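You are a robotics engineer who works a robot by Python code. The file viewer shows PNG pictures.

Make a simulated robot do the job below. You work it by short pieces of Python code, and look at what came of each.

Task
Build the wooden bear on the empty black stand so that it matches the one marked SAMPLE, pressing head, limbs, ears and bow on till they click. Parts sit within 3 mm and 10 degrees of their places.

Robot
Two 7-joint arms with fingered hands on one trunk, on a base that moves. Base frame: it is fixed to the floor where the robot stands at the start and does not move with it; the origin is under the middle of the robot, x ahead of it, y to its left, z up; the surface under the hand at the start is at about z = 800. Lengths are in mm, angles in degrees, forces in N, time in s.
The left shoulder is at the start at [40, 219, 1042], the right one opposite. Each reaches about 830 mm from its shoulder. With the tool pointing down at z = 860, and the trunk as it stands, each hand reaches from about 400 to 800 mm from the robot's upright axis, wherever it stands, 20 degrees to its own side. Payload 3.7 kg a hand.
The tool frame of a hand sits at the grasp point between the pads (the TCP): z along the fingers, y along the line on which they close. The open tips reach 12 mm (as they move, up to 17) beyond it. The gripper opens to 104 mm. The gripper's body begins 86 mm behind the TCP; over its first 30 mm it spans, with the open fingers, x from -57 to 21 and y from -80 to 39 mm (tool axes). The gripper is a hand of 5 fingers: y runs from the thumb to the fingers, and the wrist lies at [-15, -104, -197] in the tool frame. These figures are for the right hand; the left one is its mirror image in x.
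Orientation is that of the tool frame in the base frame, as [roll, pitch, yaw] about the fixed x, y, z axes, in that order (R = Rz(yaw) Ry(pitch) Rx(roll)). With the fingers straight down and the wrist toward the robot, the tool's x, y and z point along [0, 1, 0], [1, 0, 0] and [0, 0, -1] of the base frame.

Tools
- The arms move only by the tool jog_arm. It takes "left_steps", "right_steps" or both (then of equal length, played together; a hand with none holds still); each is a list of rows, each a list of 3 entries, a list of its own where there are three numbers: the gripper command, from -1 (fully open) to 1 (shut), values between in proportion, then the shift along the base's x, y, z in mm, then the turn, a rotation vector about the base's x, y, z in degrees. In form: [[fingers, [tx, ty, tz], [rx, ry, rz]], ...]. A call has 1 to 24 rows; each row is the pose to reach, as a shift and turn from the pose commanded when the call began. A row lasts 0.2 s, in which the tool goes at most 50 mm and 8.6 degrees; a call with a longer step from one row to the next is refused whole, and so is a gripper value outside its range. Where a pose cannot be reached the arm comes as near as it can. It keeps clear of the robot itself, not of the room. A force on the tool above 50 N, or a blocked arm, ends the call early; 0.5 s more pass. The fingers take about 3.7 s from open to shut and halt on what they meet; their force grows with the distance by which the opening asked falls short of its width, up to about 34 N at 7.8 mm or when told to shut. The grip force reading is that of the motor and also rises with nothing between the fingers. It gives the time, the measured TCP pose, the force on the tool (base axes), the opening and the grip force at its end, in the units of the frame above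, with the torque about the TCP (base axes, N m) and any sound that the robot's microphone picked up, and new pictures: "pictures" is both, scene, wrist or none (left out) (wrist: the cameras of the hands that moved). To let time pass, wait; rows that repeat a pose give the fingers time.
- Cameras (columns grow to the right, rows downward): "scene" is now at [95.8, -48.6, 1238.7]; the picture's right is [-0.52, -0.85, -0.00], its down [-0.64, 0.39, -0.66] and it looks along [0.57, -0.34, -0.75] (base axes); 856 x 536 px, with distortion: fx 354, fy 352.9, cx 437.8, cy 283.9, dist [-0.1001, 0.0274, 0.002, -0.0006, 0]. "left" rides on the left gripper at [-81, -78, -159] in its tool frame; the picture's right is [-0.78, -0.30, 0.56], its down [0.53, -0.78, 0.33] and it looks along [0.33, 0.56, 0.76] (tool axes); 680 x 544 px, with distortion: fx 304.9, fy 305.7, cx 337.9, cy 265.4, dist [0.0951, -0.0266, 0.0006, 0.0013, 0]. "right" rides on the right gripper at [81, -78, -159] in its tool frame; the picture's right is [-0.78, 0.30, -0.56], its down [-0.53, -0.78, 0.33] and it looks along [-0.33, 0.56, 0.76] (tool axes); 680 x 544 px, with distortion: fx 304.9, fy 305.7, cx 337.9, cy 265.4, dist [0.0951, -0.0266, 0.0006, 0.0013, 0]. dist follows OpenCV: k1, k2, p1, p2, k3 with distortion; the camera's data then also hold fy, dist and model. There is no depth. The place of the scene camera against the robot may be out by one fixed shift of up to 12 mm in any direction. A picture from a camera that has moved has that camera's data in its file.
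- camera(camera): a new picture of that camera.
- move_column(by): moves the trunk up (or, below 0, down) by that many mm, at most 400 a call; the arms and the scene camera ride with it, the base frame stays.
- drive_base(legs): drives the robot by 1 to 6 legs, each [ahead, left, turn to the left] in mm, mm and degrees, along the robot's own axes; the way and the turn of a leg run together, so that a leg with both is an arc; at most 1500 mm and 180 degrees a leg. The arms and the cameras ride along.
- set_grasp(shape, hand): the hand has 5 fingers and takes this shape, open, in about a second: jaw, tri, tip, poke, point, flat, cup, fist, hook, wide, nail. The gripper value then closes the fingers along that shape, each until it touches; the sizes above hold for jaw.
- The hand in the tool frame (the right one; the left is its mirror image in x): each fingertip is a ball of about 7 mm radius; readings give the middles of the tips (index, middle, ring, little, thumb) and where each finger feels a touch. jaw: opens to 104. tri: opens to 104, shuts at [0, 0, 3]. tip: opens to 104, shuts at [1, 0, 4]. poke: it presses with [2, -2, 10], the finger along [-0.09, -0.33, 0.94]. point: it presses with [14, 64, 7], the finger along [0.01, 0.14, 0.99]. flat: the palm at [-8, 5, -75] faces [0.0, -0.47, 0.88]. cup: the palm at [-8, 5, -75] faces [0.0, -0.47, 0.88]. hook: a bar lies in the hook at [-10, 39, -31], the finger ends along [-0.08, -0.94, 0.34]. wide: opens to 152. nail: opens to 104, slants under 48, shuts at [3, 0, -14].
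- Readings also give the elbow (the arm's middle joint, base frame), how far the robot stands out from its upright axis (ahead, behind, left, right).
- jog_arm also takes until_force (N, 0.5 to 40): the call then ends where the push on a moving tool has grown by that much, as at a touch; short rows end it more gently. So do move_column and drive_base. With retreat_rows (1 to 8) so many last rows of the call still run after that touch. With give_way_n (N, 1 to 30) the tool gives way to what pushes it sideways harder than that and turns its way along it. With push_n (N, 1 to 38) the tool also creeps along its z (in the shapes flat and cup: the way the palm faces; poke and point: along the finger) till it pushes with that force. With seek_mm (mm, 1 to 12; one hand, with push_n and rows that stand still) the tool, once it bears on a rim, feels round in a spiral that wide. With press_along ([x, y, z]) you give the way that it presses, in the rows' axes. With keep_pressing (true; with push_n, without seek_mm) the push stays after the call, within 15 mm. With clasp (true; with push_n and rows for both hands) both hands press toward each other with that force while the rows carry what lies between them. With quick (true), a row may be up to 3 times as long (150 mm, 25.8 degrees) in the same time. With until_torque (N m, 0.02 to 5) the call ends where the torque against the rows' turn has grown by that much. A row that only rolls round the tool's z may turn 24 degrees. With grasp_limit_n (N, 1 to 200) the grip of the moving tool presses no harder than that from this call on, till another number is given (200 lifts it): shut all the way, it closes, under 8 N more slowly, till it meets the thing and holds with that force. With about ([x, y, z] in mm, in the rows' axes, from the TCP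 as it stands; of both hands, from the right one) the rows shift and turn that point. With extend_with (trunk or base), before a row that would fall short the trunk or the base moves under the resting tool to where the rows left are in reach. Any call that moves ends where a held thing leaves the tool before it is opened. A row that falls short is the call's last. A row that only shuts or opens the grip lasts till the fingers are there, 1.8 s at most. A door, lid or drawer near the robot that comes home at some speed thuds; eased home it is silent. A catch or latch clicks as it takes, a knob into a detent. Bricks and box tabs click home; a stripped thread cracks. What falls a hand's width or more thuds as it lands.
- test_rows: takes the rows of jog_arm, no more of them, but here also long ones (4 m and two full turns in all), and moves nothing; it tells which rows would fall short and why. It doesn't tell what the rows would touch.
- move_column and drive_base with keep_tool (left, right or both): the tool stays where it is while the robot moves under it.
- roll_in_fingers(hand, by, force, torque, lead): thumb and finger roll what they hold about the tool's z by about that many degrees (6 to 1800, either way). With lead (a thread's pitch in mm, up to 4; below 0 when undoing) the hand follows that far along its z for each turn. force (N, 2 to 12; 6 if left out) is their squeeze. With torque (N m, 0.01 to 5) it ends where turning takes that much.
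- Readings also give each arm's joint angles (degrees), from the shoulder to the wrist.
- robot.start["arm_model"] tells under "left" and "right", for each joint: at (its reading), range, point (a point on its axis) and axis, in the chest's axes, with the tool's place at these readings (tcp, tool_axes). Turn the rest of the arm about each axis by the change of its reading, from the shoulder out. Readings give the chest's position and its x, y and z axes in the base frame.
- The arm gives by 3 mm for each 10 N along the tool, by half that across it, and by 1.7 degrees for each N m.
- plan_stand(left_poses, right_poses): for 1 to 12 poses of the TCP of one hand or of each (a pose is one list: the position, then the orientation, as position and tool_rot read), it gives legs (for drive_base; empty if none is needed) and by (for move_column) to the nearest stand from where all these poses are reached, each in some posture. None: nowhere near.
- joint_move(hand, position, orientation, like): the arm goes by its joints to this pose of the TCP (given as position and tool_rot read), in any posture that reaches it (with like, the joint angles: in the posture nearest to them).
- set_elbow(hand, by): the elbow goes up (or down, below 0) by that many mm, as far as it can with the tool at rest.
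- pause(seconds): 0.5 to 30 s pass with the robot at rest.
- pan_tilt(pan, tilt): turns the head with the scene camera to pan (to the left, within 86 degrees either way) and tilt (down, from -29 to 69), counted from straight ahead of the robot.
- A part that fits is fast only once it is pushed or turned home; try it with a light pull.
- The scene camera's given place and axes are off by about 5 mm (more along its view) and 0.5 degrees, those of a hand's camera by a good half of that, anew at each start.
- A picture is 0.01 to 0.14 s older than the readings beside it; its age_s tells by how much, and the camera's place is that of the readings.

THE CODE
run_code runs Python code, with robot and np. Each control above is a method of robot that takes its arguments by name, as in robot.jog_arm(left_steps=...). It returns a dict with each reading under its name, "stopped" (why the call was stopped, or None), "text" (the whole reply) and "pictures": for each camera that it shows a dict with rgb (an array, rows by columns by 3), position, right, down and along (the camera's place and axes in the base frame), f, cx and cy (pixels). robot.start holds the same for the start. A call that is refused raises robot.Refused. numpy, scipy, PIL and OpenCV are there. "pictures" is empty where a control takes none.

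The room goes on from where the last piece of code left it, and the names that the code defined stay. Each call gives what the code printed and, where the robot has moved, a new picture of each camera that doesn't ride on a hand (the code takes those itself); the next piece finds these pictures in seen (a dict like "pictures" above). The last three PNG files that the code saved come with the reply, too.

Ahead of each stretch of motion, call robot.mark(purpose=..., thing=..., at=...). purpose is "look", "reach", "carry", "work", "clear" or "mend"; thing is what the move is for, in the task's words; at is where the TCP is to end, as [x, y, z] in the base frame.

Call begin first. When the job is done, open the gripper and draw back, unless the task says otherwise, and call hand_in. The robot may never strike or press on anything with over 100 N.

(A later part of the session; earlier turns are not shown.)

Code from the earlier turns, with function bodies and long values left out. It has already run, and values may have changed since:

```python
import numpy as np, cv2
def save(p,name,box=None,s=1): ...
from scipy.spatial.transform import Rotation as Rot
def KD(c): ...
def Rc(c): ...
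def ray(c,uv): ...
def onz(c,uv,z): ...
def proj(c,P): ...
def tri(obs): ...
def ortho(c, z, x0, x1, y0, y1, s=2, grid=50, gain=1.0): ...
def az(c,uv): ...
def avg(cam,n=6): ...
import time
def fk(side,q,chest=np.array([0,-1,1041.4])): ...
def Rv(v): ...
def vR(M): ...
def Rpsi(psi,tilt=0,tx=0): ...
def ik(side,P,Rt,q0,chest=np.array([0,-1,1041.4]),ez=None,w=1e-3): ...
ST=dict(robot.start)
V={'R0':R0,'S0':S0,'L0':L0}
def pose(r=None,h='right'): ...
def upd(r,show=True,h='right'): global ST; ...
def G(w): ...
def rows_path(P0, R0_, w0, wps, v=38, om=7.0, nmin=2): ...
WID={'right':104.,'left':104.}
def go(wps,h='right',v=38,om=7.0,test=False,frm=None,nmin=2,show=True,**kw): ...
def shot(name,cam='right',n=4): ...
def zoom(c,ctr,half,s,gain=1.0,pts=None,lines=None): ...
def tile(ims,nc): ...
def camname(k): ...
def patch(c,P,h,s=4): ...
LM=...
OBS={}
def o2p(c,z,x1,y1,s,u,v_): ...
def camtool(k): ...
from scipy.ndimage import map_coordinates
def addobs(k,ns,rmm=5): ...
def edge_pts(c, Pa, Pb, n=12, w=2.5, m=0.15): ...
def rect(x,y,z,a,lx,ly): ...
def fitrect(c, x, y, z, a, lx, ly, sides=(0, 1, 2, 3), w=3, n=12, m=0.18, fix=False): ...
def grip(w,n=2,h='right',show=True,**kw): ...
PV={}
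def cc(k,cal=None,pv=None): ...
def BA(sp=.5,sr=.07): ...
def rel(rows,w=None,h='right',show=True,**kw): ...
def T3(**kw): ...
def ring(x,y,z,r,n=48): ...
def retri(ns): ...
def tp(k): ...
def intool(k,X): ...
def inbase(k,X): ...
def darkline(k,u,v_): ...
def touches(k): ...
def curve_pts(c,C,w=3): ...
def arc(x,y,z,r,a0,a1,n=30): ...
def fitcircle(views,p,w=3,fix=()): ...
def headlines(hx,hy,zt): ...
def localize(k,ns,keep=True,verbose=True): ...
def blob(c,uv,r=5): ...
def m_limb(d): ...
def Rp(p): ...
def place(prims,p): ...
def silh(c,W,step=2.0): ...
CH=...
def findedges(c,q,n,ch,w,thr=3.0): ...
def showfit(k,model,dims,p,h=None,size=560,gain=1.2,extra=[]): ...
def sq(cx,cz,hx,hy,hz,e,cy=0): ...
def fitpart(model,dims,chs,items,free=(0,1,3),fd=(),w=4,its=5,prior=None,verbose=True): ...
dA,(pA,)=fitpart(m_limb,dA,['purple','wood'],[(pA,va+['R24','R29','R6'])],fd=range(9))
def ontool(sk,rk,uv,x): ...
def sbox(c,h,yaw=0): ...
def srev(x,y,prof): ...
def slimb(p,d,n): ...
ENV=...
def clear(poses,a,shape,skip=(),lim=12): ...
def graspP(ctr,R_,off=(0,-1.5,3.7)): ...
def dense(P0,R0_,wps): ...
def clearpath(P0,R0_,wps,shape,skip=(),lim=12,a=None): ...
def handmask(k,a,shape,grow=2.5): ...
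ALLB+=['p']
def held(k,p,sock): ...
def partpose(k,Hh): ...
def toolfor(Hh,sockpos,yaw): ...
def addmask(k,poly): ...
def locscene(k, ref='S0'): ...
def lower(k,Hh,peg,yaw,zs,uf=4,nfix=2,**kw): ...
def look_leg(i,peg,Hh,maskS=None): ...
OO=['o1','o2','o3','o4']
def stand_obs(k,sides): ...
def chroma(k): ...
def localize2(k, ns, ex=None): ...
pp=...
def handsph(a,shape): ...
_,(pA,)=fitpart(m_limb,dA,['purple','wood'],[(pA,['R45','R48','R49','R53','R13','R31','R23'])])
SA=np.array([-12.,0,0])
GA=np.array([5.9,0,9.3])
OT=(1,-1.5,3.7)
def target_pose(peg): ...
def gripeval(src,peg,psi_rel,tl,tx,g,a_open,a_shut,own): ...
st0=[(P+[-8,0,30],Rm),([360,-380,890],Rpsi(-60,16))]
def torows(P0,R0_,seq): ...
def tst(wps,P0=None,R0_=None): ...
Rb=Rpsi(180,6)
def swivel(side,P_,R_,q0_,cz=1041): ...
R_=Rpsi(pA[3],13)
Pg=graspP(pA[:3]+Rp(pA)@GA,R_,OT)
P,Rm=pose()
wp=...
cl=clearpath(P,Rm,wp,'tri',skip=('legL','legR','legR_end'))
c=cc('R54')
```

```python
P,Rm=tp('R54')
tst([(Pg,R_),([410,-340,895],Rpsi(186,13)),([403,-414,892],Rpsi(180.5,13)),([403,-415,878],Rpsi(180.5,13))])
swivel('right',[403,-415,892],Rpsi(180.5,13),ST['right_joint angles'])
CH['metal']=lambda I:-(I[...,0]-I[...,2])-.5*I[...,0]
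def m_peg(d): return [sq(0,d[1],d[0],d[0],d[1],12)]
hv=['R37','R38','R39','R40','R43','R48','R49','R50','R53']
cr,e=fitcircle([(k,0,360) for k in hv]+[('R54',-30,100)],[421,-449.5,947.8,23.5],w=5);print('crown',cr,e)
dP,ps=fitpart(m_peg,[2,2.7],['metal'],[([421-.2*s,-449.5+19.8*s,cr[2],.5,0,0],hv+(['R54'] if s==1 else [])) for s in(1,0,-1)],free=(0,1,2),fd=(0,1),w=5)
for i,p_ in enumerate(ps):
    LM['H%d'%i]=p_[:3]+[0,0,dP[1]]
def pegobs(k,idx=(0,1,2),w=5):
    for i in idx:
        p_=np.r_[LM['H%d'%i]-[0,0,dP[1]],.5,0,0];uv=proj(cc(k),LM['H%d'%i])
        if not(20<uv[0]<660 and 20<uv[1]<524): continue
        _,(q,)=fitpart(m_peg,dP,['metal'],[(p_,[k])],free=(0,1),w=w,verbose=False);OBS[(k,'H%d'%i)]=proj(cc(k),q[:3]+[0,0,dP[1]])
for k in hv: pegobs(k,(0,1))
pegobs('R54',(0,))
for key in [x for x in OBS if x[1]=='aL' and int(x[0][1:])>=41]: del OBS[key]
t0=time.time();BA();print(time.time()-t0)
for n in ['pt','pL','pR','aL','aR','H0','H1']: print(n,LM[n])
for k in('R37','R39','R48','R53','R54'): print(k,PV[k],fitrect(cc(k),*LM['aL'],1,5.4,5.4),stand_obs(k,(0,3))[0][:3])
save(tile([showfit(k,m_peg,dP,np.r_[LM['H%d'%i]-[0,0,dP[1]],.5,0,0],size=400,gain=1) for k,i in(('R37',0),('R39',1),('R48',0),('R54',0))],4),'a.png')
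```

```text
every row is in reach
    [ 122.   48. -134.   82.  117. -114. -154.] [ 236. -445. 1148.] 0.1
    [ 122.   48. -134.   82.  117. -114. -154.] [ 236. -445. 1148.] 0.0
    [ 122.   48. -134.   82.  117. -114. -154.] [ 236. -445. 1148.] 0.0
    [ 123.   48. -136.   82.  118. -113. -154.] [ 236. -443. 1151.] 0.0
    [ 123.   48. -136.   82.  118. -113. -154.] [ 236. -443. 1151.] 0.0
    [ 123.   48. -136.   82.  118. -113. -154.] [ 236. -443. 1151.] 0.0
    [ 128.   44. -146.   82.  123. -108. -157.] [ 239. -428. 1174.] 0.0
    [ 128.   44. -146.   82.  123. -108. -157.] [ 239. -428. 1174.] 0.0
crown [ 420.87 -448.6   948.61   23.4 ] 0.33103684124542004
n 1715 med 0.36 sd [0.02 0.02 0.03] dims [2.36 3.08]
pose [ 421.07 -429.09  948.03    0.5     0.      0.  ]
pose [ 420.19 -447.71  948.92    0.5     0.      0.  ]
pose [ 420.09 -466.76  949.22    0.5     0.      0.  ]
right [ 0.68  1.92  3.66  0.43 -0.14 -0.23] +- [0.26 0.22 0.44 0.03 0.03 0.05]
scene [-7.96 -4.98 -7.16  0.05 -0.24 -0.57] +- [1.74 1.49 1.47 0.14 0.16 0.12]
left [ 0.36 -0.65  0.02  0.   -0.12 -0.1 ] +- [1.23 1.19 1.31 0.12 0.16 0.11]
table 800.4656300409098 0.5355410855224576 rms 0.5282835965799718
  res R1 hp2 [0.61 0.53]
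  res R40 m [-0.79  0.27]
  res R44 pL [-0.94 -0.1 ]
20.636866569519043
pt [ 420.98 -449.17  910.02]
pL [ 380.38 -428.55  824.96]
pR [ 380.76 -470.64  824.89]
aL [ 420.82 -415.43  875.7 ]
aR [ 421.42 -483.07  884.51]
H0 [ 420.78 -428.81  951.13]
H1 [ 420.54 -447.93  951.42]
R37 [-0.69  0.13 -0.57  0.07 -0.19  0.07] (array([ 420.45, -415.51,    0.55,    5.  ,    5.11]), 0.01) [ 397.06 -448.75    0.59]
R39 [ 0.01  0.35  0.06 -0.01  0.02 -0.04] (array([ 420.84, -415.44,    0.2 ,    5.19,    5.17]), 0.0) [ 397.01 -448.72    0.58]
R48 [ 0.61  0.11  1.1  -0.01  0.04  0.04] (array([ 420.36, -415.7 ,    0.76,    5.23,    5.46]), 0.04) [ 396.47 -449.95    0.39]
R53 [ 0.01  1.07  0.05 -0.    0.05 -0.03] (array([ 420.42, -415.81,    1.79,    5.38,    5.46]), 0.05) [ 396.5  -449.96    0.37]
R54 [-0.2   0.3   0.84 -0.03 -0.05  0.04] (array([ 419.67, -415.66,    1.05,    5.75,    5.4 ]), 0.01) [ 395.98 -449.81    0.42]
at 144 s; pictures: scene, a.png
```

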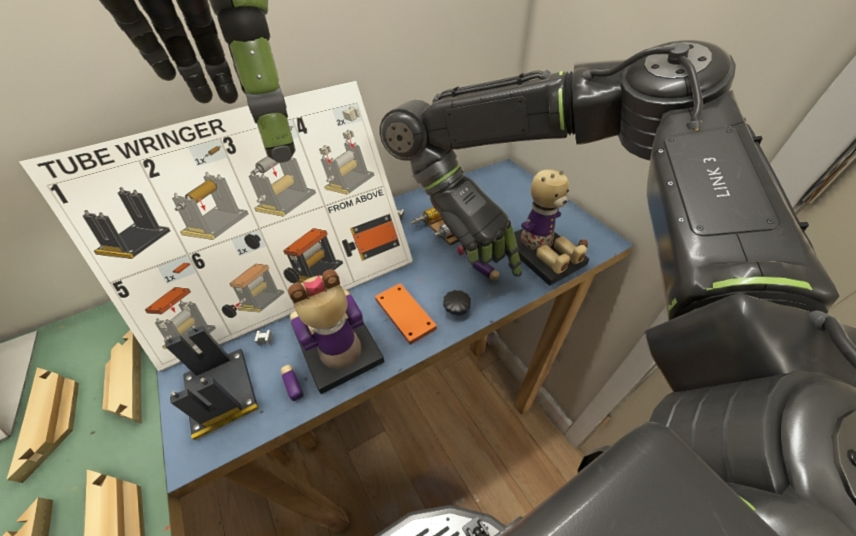

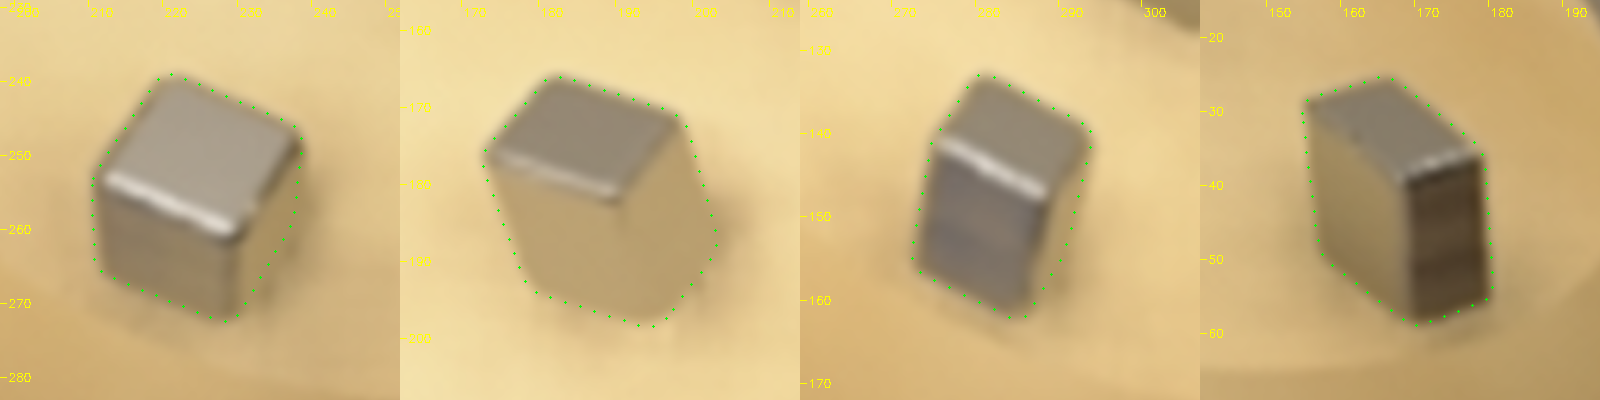

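```python
for key in [x for x in OBS if (x[1] in('H0','H1') and int(x[0][1:])<44) or x[1]=='aR' or x==('R44','pL') or x==('R54','o2')]: del OBS[key]
LM['bL']=np.array([420.2,-415.3,876.8])
for k in('R48','R49','R50','R53','R54'):
    p_,e=fitrect(cc(k),*LM['bL'],1,5.4,5.4);OBS[(k,'bL')]=proj(cc(k),[p_[0],p_[1],876.8])
BA()
for n in ['pt','bL','H0','H1']: print(n,LM[n])
print('crown',fitcircle([(k,0,360) for k in('R48','R49','R50','R53')]+[('R54',-30,100)],cr,w=5))
_,(pA,)=fitpart(m_limb,dA,['purple','wood'],[(pA,['R45','R48','R49','R53','R13','R31','R23'])]);fitpart(m_limb,dA,['purple','wood'],[(pA,['R54'])])
P,Rm=tp('R54');OT=(.6,-1.5,3.7);Pg=graspP(pA[:3]+Rp(pA)@GA,Rm,OT);print(P,Pg)
rows=[]
for i,z in enumerate([3,6,9,12,15,19,24,29,33,35.5]):
    f=min(1,(i+1)/5);rows.append([(Pg-P)[0]*f,(Pg-P)[1]*f,-z,0,0,0,max(64,104-6*(i+1))])
rel(rows,until_force=3)
shot('R55');localize('R55',ALLB);print(tp('R55')[0]);_,(q,)=fitpart(m_limb,dA,['purple','wood'],[(pA,['R55'])])
print((inbase('R55',ST['right_fingertips'])[[0,4]]-q[:3])@Rp(q))
save(showfit('R55',m_limb,dA,q,h=75,size=750,gain=1.5,extra=inbase('R55',ST['right_fingertips'])[[0,4]]),'a.png')
```

```text
right [ 0.68  1.94  3.57  0.41 -0.15 -0.22] +- [0.26 0.22 0.44 0.04 0.03 0.05]
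scene [-8.18 -4.94 -7.12  0.05 -0.26 -0.54] +- [1.76 1.5  1.48 0.14 0.16 0.12]
left [ 0.34 -0.67 -0.05  0.01 -0.11 -0.09] +- [1.24 1.2  1.32 0.12 0.16 0.11]
table 800.5339807832686 0.5357898981265261 rms 0.48306114276829104
  res R1 hp2 [0.61 0.52]
pt [ 420.96 -449.16  910.05]
bL [ 420.06 -415.53  876.21]
H0 [ 420.51 -429.55  950.63]
H1 [ 420.21 -448.46  951.15]
crown (array([ 420.26, -449.04,  948.06,   23.57]), np.float64(0.12568060552249516))
n 933 med 0.17 sd [0.02 0.02 0.05] pose [ 419.92 -328.65  800.6   191.98    0.      0.  ]
n 107 med 0.26 sd [0.14 0.08 0.26] pose [ 420.   -328.54  800.6   192.32    0.      0.  ]
[ 412.43 -326.09  850.55] [ 412.39 -328.82  813.38]
t: 146.1
right_position: [415.7, -330.8, 815.6]
right_tool_rot: [180.0, -12.9, -77.9]
right_wrist_force: [0.6, -0.4, 0.8]
right_wrist_torque: [0.0, -0.03, 0.0]
right_finger_gap: 65.5
right_gripper_force: 0.1
right_shape: tip
right_fingertips: [[-0.4, 38.6, 3.3], [-9.2, -3.7, -46.9], [-25.4, -7.8, -54.8], [-35.3, -7.9, -62.3], [-0.2, -40.2, 2.8]]
right_joint angles: [106.8, 41.5, -122.4, 88.4, 112.0, -107.9, -147.1]
right_elbow: [282.3, -418.1, 1104.4]
right joints allow a turn about the tool's z of: [300.0, -30.0]
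stands out: [567.0, 408.0, 293.0, 497.0]
chest position: [1.7, -2.1, 1040.0]
--
R55 pv [-0.45  0.38 -0.51  0.    0.01  0.01] {'d': [0.0, 0.2], 'f': [-0.1, -0.1], 'j': [0.2, -0.1]}
[ 412.99 -328.52  815.26]
n 103 med 0.24 sd [0.11 0.07 0.23] pose [ 420.36 -328.79  800.6   192.19    0.      0.  ]
[[ 45.76  -1.55  11.44]
 [-33.05  -1.34  11.79]]
at 146 s; pictures: scene, a.png
```

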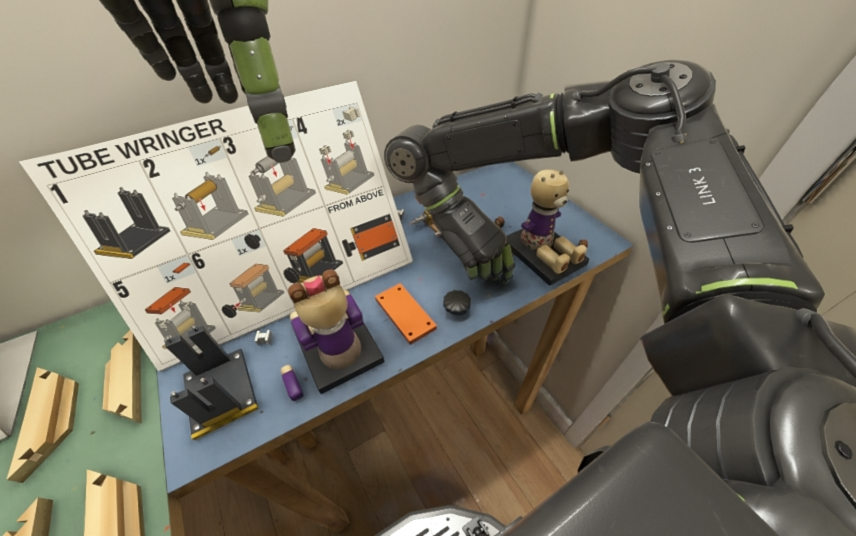

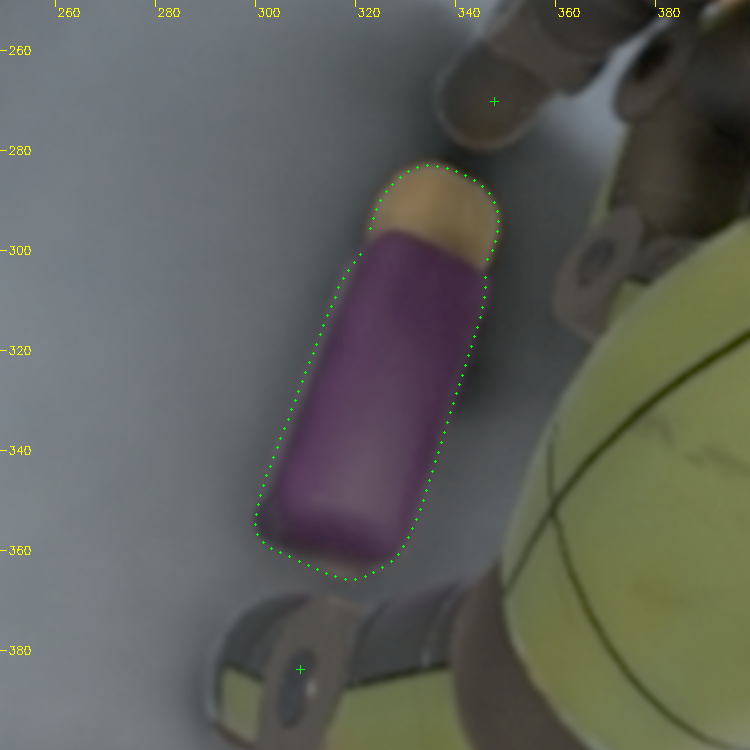

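```python
rel([[0,-.6,-1.3,0,0,0,60],[0,-.6,-1.3,0,0,0,0]],grasp_limit_n=15)
shot('R56');localize('R56',ALLB);print(tp('R56')[0]);handmask('R56',30,'tip')
_,(ph,)=fitpart(m_limb,dA,['purple','wood'],[(q,['R56'])])
print([((np.array(t)-ph[:3])@Rp(ph)).round(1).tolist() for t in touches('R56') if t])
save(showfit('R56',m_limb,dA,ph,h=75,size=750,gain=1.5),'a.png')
```

```text
t: 147.5
right_position: [415.2, -331.2, 814.6]
right_tool_rot: [179.9, -12.7, -77.9]
right_wrist_force: [-0.5, 0.1, -0.5]
right_wrist_torque: [-0.01, -0.01, -0.02]
right_finger_gap: 45.8
right_gripper_force: 15.0
right_shape: tip
right_fingertips: [[0.6, 27.7, 4.8], [-9.2, -3.8, -53.6], [-24.9, -7.5, -61.1], [-37.1, -7.3, -67.3], [0.0, -32.9, 3.3]]
right_touch: [[0.7, 23.8, 4.0], -, -, -, [0.5, -27.9, 3.1]]
right_joint angles: [106.6, 41.5, -122.4, 88.1, 111.8, -107.8, -147.4]
right_elbow: [280.6, -418.5, 1100.1]
right joints allow a turn about the tool's z of: [300.0, -30.0]
stands out: [568.0, 408.0, 293.0, 497.0]
chest position: [1.7, -2.1, 1040.1]
--
R56 pv [-0.19 -0.1  -0.01 -0.01  0.01 -0.01] {'d': [0.0, 0.1], 'f': [-0.2, 0.1], 'j': [0.2, -0.2]}
[ 413.88 -329.4   813.69]
n 79 med 0.37 sd [0.16 0.12 0.37] pose [ 422.58 -326.82  800.6   195.67    0.      0.  ]
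[[33.0, 0.2, 9.4], [-18.7, 3.0, 10.2]]
at 147 s; pictures: scene, a.png
```

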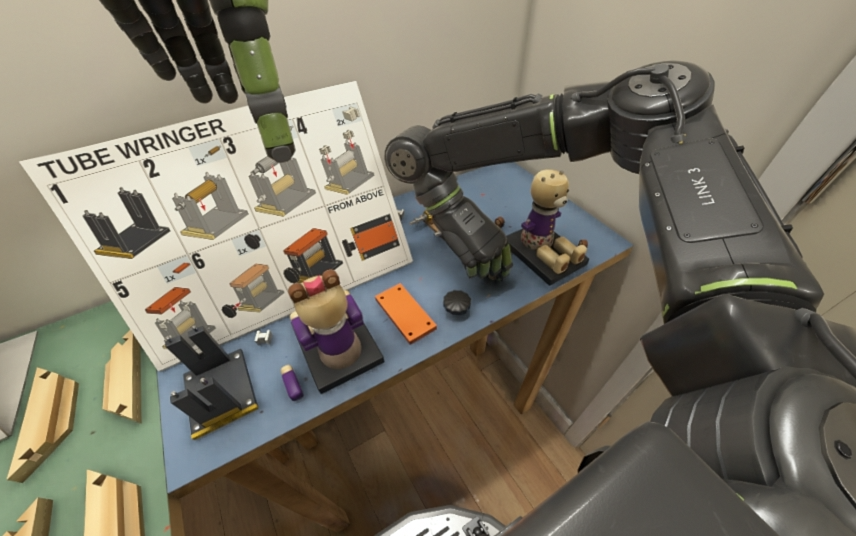

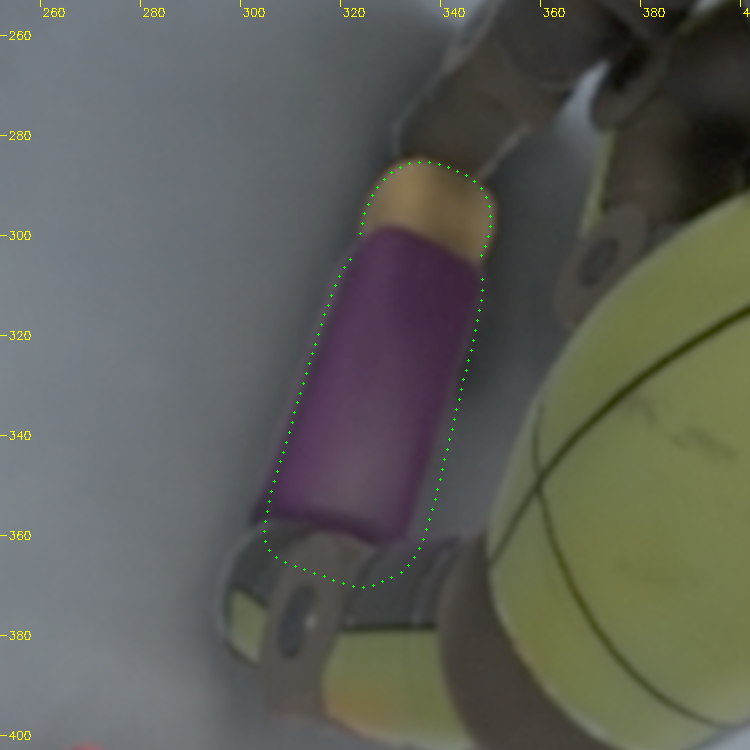

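```python
CH['purplen']=lambda I:((I[...,0]+I[...,2])/2-I[...,1])*2.2*np.sqrt(300/(I.sum(-1)+20))
AC=['purplen','woodn']
dA2,(pA2,)=fitpart(m_limb,dA,AC,[(pA,['R45','R48','R53','R13','R31','R23','R54','R55','R7'])],fd=range(9))
dA=dA2
_,(q,)=fitpart(m_limb,dA,AC,[(pA2,['R55'])])
q[0]+=1.5
_,(ph,)=fitpart(m_limb,dA,AC,[(q,['R56'])])
print([((np.array(t)-ph[:3])@Rp(ph)).round(1).tolist() for t in touches('R56') if t])
for k in('R45','R46'): fitpart(m_limb,dA,AC,[([402,-92.5,868.6,-.5,0,0],[k])],free=(0,2),w=3)
Hh=held('R56',ph,SA);P,Rm=tp('R56')
tgt,Rt=toolfor(Hh,LM['bL']+[0,22,4],181.2);print(tgt)
for n in('armA','armA_end'): ENV.pop(n)
wp=[(P+[0,-2,35],Rm,0),(P+[-6,-30,70],Rv([0,0,-7])@Rm,0),(tgt,Rt,0)]
cl=clearpath(P,Rm,wp+[(tgt+[0,-22,0],Rt,0),(tgt+[0,-22,-13],Rt,0)],'tip',a=30);print(cl)
save(showfit('R56',m_limb,dA,ph,h=75,size=750,gain=1.5),'b.png')
assert abs(ph[3]-192)<3
robot.mark(purpose='carry',thing='arm onto the near shoulder peg',at=(tgt+[0,-22,-12]).round(1).tolist())
go(wp,v=22,frm=(P,Rm))
shot('R57',n=8);shot('S57','scene');localize('R57',ALLB);locscene('S57');handmask('R57',30,'tip')
pp=partpose('R57',Hh);print(pp,'socket',inbase('R57',Hh['s']))
_,(p2,)=fitpart(m_limb,dA,AC,[(pp,['R57'])],w=3)
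save(cc('R57'),'r.png',s=2)
save(tile([showfit('R57',m_limb,dA,pp,h=70,size=700,gain=1.5),showfit('S57',m_limb,dA,pp,h=35,size=700,gain=1.7,extra=[LM['bL']])],2),'a.png')
```

```text
n 1143 med 0.18 sd [0.1  0.03 0.05] dims [20.09  8.21  8.56  6.98 24.59  7.64  8.01  8.85  2.53]
pose [ 419.95 -328.67  800.6   191.98    0.      0.  ]
n 101 med 0.3 sd [0.11 0.07 0.24] pose [ 419.95 -328.94  800.6   191.94    0.      0.  ]
n 80 med 0.43 sd [0.17 0.11 0.35] pose [ 422.2  -327.04  800.6   195.65    0.      0.  ]
[[32.5, 0.1, 9.4], [-19.1, 2.9, 10.2]]
n 89 med 0.39 sd [0.13 0.1 ] pose [402.26 -92.5  868.08  -0.5    0.     0.  ]
n 98 med 0.46 sd [0.1  0.08] pose [402.35 -92.5  868.41  -0.5    0.     0.  ]
[ 399.42 -393.99  893.31]
{'table': ('thumb', 5.5, [414.0, -329.0, 817.0]), 'bear': ('thumb', 1.3, [399.0, -416.0, 892.0]), 'hpegs': ('thumb', 6.8, [399.0, -416.0, 880.0]), 'ledge': ('thumb', 1.1, [399.0, -416.0, 880.0])}
Traceback (most recent call last):
  File "code81", line 17, in <module>
    assert abs(ph[3]-192)<3
           ^^^^^^^^^^^^^^^^
AssertionError
at 147 s; pictures: b.png
```

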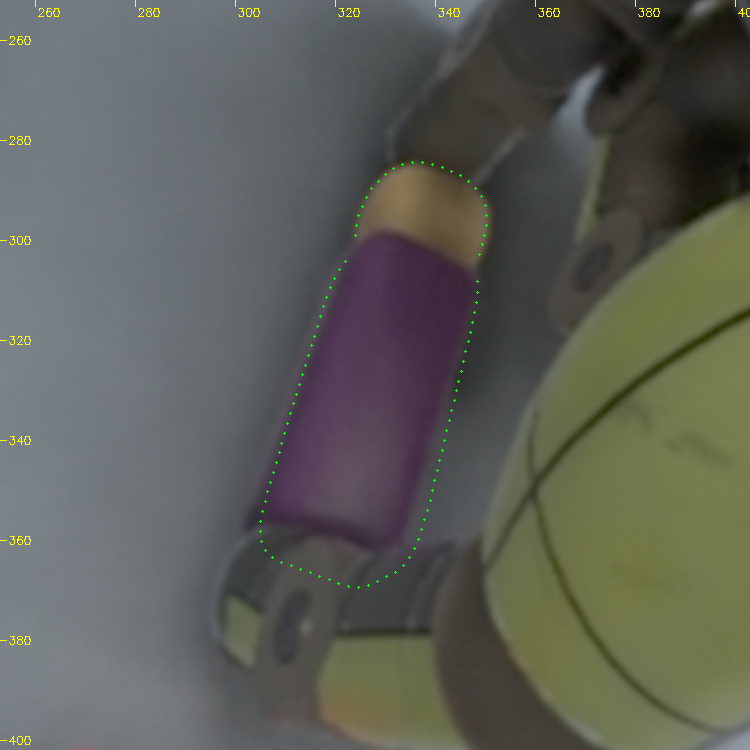

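```python
shot('R56',n=12);localize('R56',ALLB);handmask('R56',30,'tip')
_fe=findedges
def findedges(c,q,n,ch,w,thr=3.0):
    if not ch.startswith('g:'): return _fe(c,q,n,ch,w,thr)
    if len(q)==0: return q,np.zeros(0,bool)
    s=np.arange(-w-.5,w+.51,.2);Q=(q[:,None]+s[None,:,None]*n[:,None])
    if '_lab' not in c:
        I=cv2.GaussianBlur(c['rgb'].astype(np.float32),(0,0),.6);c['_lab']=np.stack([I.mean(-1),(I[...,0]-I[...,2])*.8,((I[...,0]+I[...,2])/2-I[...,1])*1.3],-1)
    I=np.stack([map_coordinates(c['_lab'][...,j],[Q[...,1],Q[...,0]],order=1,mode='nearest') for j in range(3)],-1)
    D=I[:,:-5]-I[:,5:];g=np.linalg.norm(D,axis=-1);sm=(s[5:]+s[:-5])/2
    cj=2 if ch=='g:purple' else 1
    g=g*(D[...,cj]>.15*g);i=g.argmax(1);gm=g.max(1)
    wt=np.clip(g-.7*gm[:,None],0,None)*(np.abs(sm[None]-sm[i][:,None])<1.1);off=(wt*sm).sum(1)/(wt.sum(1)+1e-9)
    H_,W_=c['rgb'].shape[:2]
    ok=(gm>thr)&(i>0)&(i<g.shape[1]-1)&(Q[...,0].min(1)>1)&(Q[...,1].min(1)>1)&(Q[...,0].max(1)<W_-2)&(Q[...,1].max(1)<H_-2)
    e=q+off[:,None]*n
    if 'mask' in c: ok&=~c['mask'][np.clip(e[:,1].round().astype(int),0,H_-1),np.clip(e[:,0].round().astype(int),0,W_-1)]
    return e,ok
def showedges(k,model,dims,p,chs,h=48,size=800,gain=1.8,w=3):
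    c=cc(k);W=place(model(dims),np.array(p));u=proj(c,np.concatenate(W));ctr=(u.max(0)+u.min(0))/2
    im=showfit(k,model,dims,p,h,size,gain);x0,y0=int(round(ctr[0]-h)),int(round(ctr[1]-h))
    for ch,(a,b,t,q_,n) in zip(chs,silh(c,W)):
        if ch is None: continue
        e,ok=findedges(c,q_,n,ch,w)
        for x in e[ok]: cv2.circle(im,tuple(np.round((x-[x0,y0])*size/2/h).astype(int).tolist()),2,(255,0,0),-1)
    return im
AG=['g:purple','g:wood']
dA,(pA2,)=fitpart(m_limb,dA,AG,[(pA,['R45','R48','R53','R13','R31','R23','R54','R55','R7'])],fd=range(9),w=3)
_,(q,)=fitpart(m_limb,dA,AG,[(pA2,['R55'])],w=3)
q1=q.copy();q1[:2]+=[1.8,.4]
_,(ph,)=fitpart(m_limb,dA,AG,[(q1,['R56'])],w=3)
save(tile([showedges('R55',m_limb,dA,q,AG),showedges('R56',m_limb,dA,ph,AG)],2),'b.png')
```

```text
R56 pv [-0.19 -0.08 -0.01 -0.01  0.01 -0.01] {'d': [-0.0, 0.1], 'f': [-0.2, 0.0], 'j': [0.2, -0.2]}
n 1147 med 0.21 sd [0.11 0.03 0.05] dims [20.15  8.31  8.45  7.35 24.64  7.46  7.93  8.45  2.58]
pose [ 420.03 -328.66  800.6   191.98    0.      0.  ]
n 115 med 0.26 sd [0.09 0.07 0.22] pose [ 420.   -328.92  800.6   191.92    0.      0.  ]
n 85 med 0.36 sd [0.15 0.11 0.33] pose [ 422.38 -327.18  800.6   194.61    0.      0.  ]
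at 147 s; pictures: b.png
```

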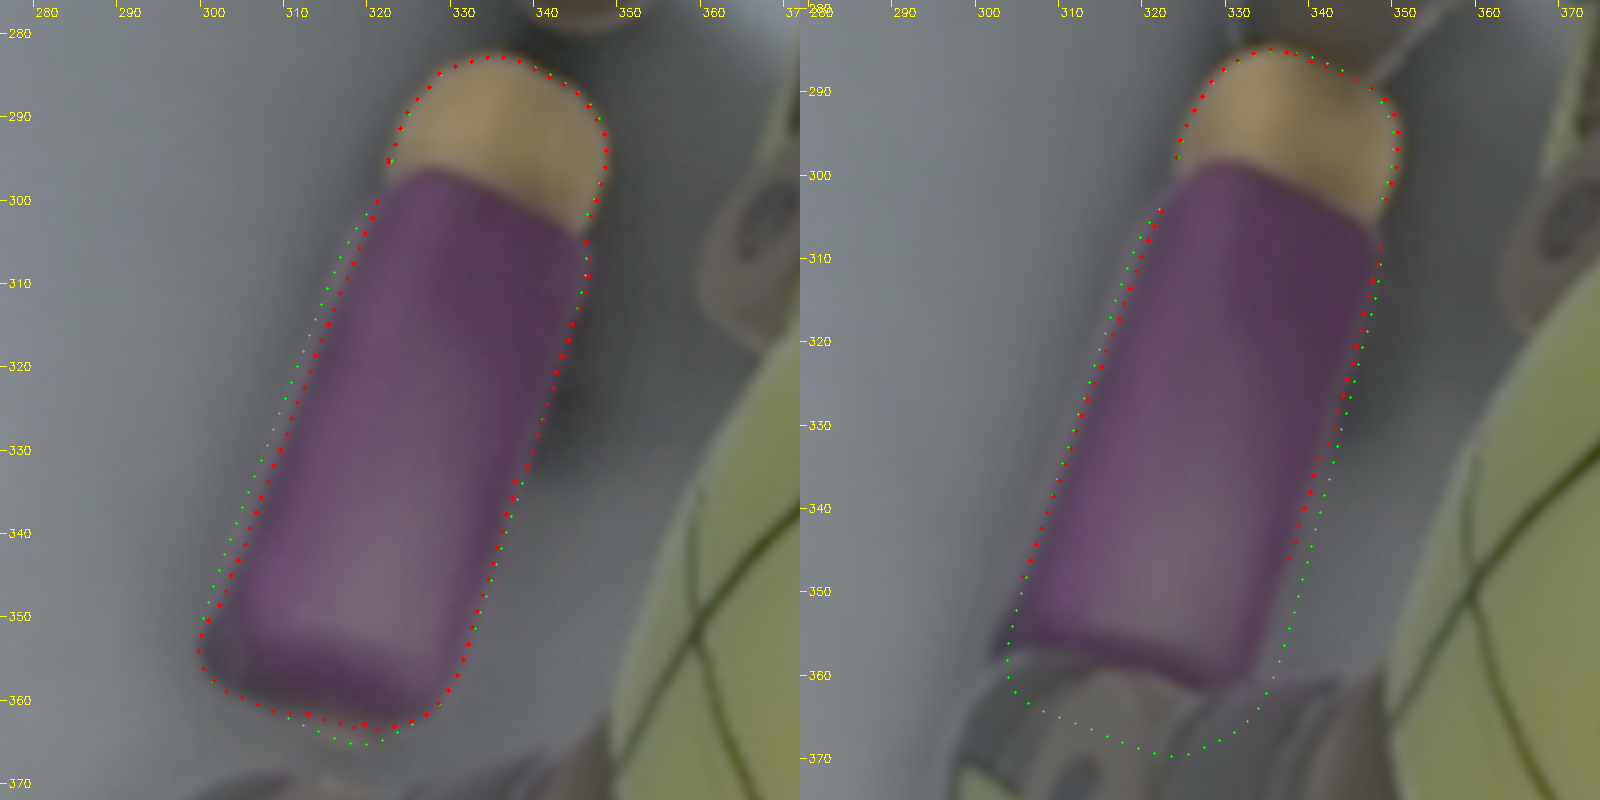

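```python
import inspect
for yw in (191.9,192.5,193.5):
    _,(ph,)=fitpart(m_limb,dA,AG,[([421.8,-327.6,800.6,yw,0,0],['R56'])],free=(0,1))
_,(ph,)=fitpart(m_limb,dA,AG,[([421.8,-327.6,800.6,192.5,0,0],['R56'])],free=(0,1))
shot('S57','scene',n=2)
save(tile([showfit('R56',m_limb,dA,ph),V['R56']['rgb']]),'a.png') if False else None
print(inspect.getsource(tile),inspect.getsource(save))
```

```text
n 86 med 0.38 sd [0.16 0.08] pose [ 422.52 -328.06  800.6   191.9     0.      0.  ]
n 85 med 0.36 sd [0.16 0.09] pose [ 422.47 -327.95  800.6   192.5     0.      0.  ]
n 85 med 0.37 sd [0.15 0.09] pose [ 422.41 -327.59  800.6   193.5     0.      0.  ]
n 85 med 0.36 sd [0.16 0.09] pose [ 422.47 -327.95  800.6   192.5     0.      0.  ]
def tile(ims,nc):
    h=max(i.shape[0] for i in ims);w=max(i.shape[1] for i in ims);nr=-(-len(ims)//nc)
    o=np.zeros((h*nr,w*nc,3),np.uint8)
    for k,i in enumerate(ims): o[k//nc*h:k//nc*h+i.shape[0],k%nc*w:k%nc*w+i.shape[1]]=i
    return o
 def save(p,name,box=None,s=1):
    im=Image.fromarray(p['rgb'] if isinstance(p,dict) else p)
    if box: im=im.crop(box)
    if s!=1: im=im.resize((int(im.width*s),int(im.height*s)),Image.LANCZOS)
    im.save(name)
at 147 s; pictures: none, as the robot has not moved
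```

```python
save(tile([showfit('R56',m_limb,dA,ph,size=544),V['R56']['rgb']],2),'a.png');save(V['S57'],'b.png',s=1.5)
Hh=held('R56',ph,SA);print(Hh)
P,Rm=pose();print(P,tp('R56')[0])
tgt,Rt=toolfor(Hh,LM['bL']+[0,22,4],181.2);print(tgt,vR(Rt@Rm.T))
wp=[(P+[0,-2,35],Rm,0),(P+[-6,-30,70],Rv([0,0,-7])@Rm,0),(tgt,Rt,0)]
print(clearpath(P,Rm,wp,'tip',a=24))
t2,_=toolfor(Hh,LM['bL']+[0,0,4],181.2);t3,_=toolfor(Hh,np.r_[LM['bL'][:2],868.5],181.2)
print(clear([(t2,Rt)],24,'tip'),clear([(t3,Rt)],24,'tip'))
print(ST['text'])
```

```text
{'t': array([-2.49, -8.7 , 12.86]), 'R': array([[ 0.01,  0.98,  0.22],
       [ 1.  , -0.01,  0.  ],
       [ 0.  ,  0.22, -0.98]]), 's': array([ -2.56, -20.7 ,  12.84])}
[ 415.2 -331.2  814.6] [ 413.88 -329.38  813.7 ]
[ 399.36 -393.51  893.31] [  0.01  -0.08 -11.25]
{'table': ('thumb', 6.4, [415.0, -331.0, 818.0])}
{'bear': ('thumb', 2.1), 'hpegs': ('thumb', 9.9)} {'bear': ('thumb', 3.6), 'ledge': ('thumb', 2.2), 'hpegs': ('thumb', 8.7)}
t: 147.5
left_position: [356.0, -63.5, 1157.6]
left_tool_rot: [-179.9, -0.1, 90.0]
left_wrist_force: [0.0, -0.4, 0.1]
left_wrist_torque: [0.03, 0.03, -0.01]
left_finger_gap: 103.8
left_gripper_force: 0.1
left_shape: jaw
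left_fingertips: [[-5.8, 58.4, 3.3], [11.2, 58.7, 4.1], [27.8, 60.6, 0.0], [42.3, 57.2, -19.0], [0.0, -58.4, 1.8]]
left_joint angles: [136.6, 6.4, -78.0, 89.1, 99.5, -103.1, 84.9]
left_elbow: [256.8, 235.5, 1271.6]
right_position: [415.2, -331.2, 814.6]
right_tool_rot: [179.9, -12.7, -77.9]
right_wrist_force: [-0.5, 0.1, -0.5]
right_wrist_torque: [-0.01, -0.01, -0.02]
right_finger_gap: 45.8
right_gripper_force: 15.0
right_shape: tip
right_fingertips: [[0.6, 27.7, 4.8], [-9.2, -3.8, -53.6], [-24.9, -7.5, -61.1], [-37.1, -7.3, -67.3], [0.0, -32.9, 3.3]]
right_touch: [[0.7, 23.8, 4.0], -, -, -, [0.5, -27.9, 3.1]]
right_joint angles: [106.6, 41.5, -122.4, 88.1, 111.8, -107.8, -147.4]
right_elbow: [280.6, -418.5, 1100.1]
right joints allow a turn about the tool's z of: [300.0, -30.0]
trunk travel left (down, up): [-278.0, 194.0]
robot x, y, heading: [1.2, 3.5, -0.3]
stands out: [568.0, 408.0, 293.0, 497.0]
chest position: [1.7, -2.1, 1040.1]
chest axes: [[1.0, 0.0, -0.0015], [0.0, 1.0, 0.0015], [0.0015, -0.0015, 1.0]]
head pan, tilt: [-31.3, 48.5]
at 147 s; pictures: a.png, b.png
```

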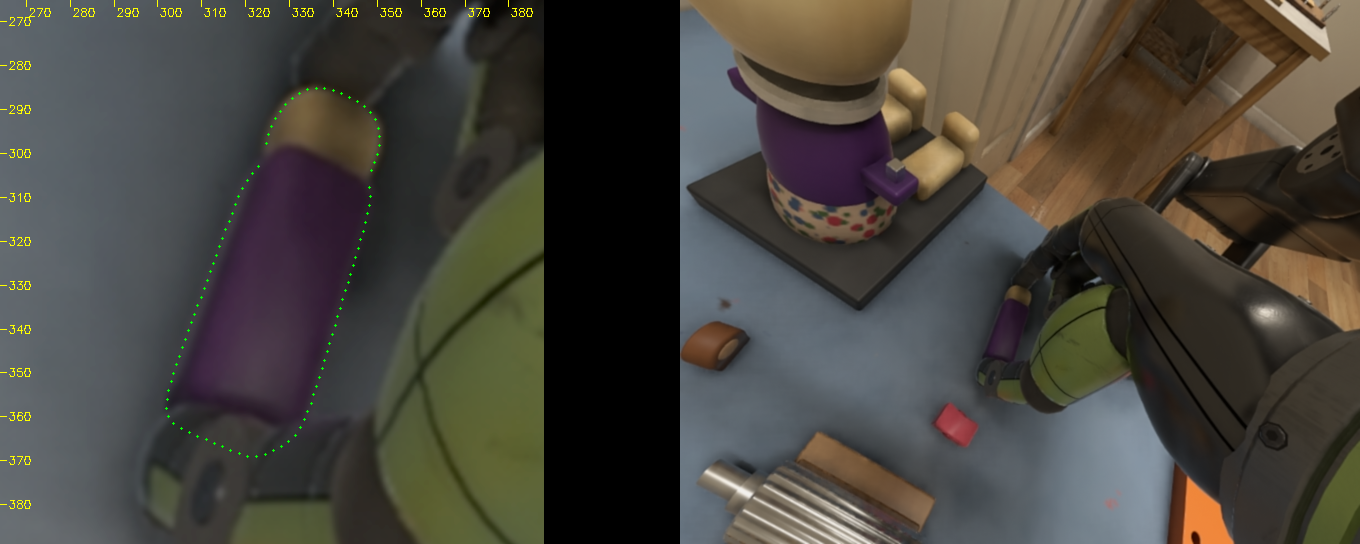

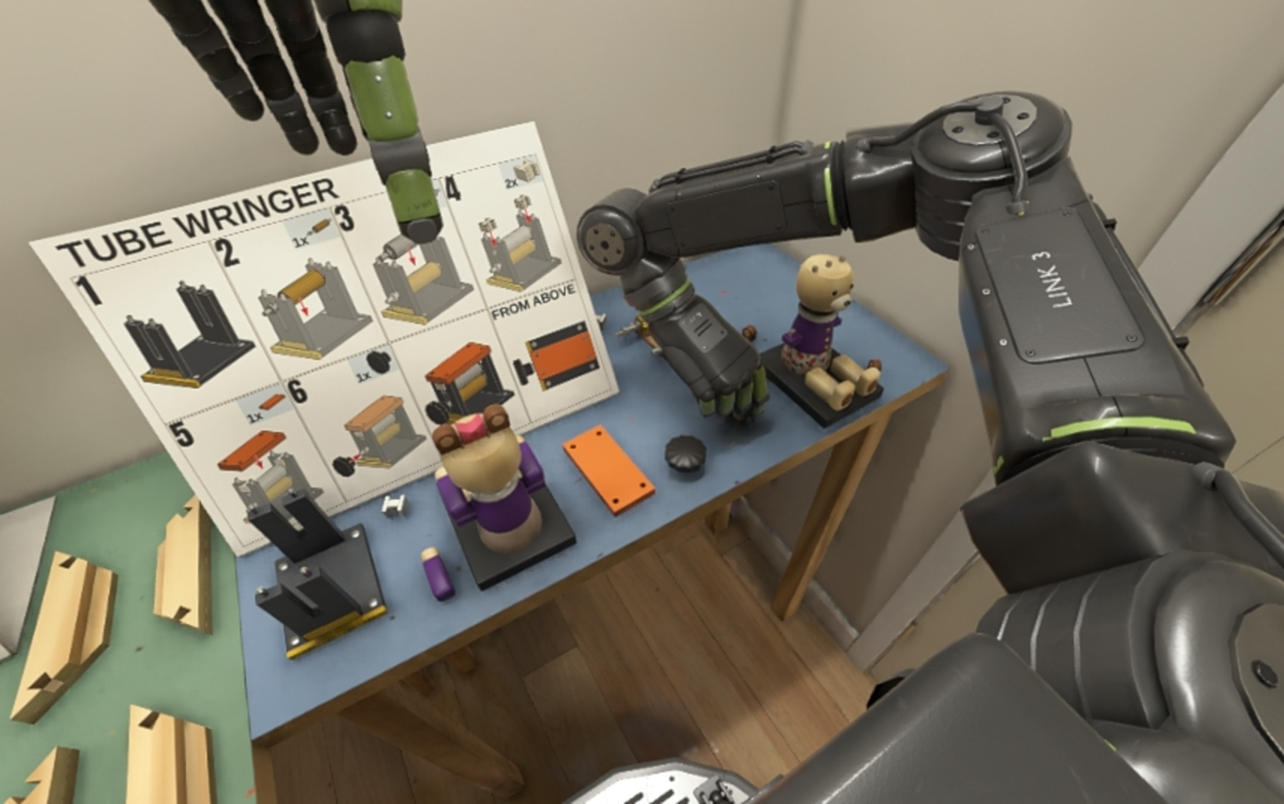

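```python
ph=np.array([422.15,-327.9,800.6,192.5,0,0]);Hh=held('R56',ph,SA)
tgt,Rt=toolfor(Hh,LM['bL']+[0,20,5],181.2)
wp=[(P+[0,-2,35],Rm,0),(P+[-6,-30,70],Rv([0,0,-7])@Rm,0),(tgt,Rt,0)]
robot.mark(purpose='carry',thing='left arm of the bear',at=toolfor(Hh,np.r_[LM['bL'][:2],868.5],181.2)[0].round().tolist())
r=go(wp)
shot('R58');localize('R58',ALLB);print(tp('R58')[0],tgt)
pp=partpose('R58',Hh);print(pp)
save(tile([showfit('R58',m_limb,dA,pp,size=544),V['R58']['rgb']],2),'a.png')
```

```text
t: 149.1
right_position: [399.6, -395.2, 894.5]
right_tool_rot: [179.8, -12.9, -89.0]
right_wrist_force: [0.1, 0.2, -0.8]
right_wrist_torque: [-0.01, 0.02, 0.0]
right_finger_gap: 45.3
right_gripper_force: 15.0
right_shape: tip
right_fingertips: [[0.6, 27.7, 4.8], [-9.1, -3.3, -57.5], [-25.9, -4.4, -66.7], [-36.7, -5.2, -70.5], [0.0, -32.9, 3.3]]
right_touch: [[0.0, 22.9, 4.7], -, -, -, [0.0, -27.8, 3.5]]
right_joint angles: [121.2, 48.2, -130.5, 84.9, 118.5, -115.3, -149.1]
right_elbow: [237.7, -447.4, 1145.4]
right joints allow a turn about the tool's z of: [310.0, -30.0]
stands out: [565.0, 408.0, 294.0, 524.0]
chest position: [-0.0, -1.4, 1040.2]
--
R58 pv [-0.25  0.68  0.16  0.03  0.01  0.05] {'d': [-0.1, 0.1], 'f': [0.3, -0.4], 'n': [0.0, 0.1]}
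[ 397.35 -392.59  893.63] [ 399.66 -395.62  894.31]
[ 405.69 -392.77  880.5  -178.55   -0.24    0.22]
at 149 s; pictures: scene, a.png
```

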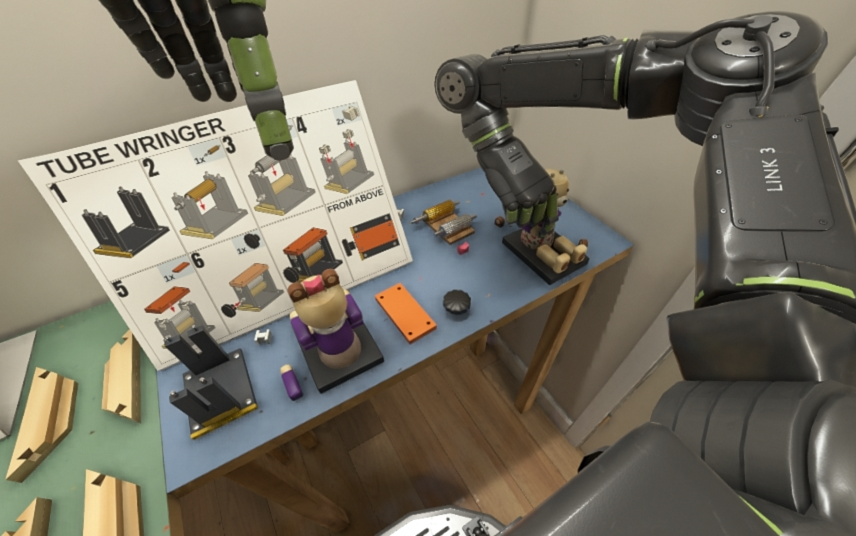

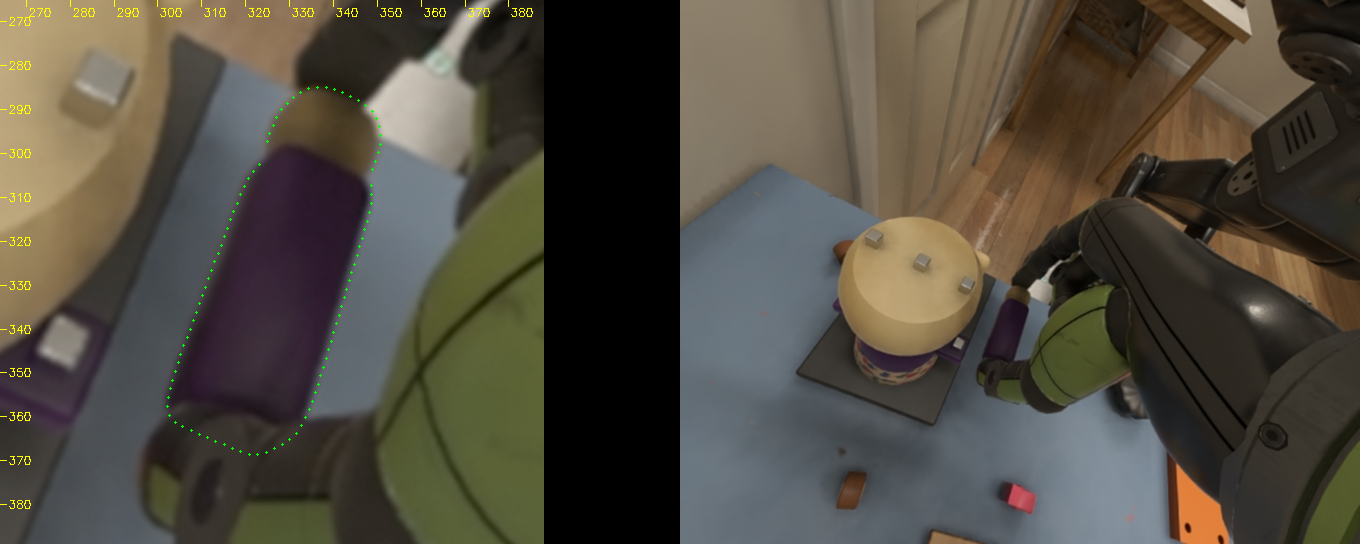

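```python
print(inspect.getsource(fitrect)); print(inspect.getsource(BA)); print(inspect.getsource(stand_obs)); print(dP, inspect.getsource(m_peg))
c=cc('R58')
print(stand_obs('R58',(0,1,2,3)))
print(fitrect(c,*LM['bL'],0.5,5,5,w=3))
_,(q,)=fitpart(m_limb,dA,AG,[(pp,['R58'])],free=(0,1,3));print(pp)
print([(k,np.round(v,1)) for k,v in OBS.items() if k[1] in('bL','aL','aR','H0','H1','H2')])
def sqp(p,s,a=0): return [np.array(p)+Rv([0,0,a])@np.array([x,y,0])*s/2 for x,y in [(1,1),(1,-1),(-1,-1),(-1,1),(1,1)]]
save(tile([zoom(c,LM['bL'],20,14,1.2,lines=[sqp(LM['bL'],5)]),zoom(c,LM['H1'],70,4,1.0,pts=[LM['H0'],LM['H1'],LM['H2']]),showfit('R58',m_limb,dA,q,gain=1.6)],3),'a.png')
```

```text
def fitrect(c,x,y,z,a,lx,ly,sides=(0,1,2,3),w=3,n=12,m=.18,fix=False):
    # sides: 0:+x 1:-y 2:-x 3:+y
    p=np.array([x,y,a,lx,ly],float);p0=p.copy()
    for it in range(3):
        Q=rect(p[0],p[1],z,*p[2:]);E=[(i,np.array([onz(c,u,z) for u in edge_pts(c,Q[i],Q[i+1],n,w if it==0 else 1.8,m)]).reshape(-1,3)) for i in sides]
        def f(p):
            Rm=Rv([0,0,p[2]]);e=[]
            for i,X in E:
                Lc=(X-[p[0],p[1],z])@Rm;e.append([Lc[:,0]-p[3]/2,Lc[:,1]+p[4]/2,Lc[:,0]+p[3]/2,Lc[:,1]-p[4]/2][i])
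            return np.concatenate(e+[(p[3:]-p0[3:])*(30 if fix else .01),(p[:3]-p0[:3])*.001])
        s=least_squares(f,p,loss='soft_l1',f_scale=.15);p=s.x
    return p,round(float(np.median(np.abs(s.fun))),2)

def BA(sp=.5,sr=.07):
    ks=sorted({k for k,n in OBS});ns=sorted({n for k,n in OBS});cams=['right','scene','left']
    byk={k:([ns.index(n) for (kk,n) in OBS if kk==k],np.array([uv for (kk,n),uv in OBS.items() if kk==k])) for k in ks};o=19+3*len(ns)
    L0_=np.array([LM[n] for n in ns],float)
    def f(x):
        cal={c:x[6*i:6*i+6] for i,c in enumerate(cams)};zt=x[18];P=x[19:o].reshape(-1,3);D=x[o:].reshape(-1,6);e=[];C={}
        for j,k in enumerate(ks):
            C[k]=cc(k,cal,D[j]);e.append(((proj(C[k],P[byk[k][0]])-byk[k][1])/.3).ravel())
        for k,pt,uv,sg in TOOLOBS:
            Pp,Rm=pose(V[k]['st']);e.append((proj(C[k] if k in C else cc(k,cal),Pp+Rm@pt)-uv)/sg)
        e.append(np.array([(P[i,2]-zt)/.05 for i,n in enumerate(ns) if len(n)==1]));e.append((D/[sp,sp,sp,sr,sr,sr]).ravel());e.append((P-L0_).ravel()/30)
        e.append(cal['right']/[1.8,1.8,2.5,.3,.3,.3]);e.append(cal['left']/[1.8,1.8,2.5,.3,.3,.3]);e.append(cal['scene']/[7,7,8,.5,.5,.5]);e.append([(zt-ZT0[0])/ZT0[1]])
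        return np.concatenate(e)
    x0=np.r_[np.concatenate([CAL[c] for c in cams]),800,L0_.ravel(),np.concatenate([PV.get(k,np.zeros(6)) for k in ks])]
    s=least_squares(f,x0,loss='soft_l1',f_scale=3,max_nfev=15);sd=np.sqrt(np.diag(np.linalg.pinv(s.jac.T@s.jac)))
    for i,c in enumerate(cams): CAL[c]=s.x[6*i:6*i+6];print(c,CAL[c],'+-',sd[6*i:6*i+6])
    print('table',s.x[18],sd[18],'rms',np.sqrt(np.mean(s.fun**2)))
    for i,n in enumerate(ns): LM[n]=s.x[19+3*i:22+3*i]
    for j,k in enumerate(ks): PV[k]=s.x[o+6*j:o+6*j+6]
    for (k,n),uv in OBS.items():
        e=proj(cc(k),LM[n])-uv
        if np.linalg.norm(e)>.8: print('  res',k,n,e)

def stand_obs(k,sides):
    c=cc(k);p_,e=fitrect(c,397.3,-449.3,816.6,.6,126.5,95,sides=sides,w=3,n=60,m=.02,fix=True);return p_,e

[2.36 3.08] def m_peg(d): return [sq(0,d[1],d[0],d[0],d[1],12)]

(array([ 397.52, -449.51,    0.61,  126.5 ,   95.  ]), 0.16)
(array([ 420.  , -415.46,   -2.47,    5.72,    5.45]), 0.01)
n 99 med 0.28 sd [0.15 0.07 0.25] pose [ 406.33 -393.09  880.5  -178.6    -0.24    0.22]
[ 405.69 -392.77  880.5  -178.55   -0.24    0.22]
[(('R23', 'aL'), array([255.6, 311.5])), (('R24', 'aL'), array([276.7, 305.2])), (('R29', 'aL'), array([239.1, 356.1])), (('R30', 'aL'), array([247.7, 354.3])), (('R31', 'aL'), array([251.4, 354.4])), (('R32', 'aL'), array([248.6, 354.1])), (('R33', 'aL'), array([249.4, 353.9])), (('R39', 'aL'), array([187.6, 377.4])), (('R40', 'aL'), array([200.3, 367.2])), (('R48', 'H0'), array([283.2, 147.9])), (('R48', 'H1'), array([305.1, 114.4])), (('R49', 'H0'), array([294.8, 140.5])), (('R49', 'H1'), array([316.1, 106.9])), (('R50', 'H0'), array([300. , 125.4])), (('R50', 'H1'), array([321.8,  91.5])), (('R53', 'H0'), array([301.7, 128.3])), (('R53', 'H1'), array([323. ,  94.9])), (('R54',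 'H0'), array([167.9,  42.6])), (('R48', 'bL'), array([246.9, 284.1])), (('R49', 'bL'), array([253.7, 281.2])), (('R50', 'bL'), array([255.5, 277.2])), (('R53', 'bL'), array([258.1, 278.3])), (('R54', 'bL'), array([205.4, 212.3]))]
at 149 s; pictures: a.png
```

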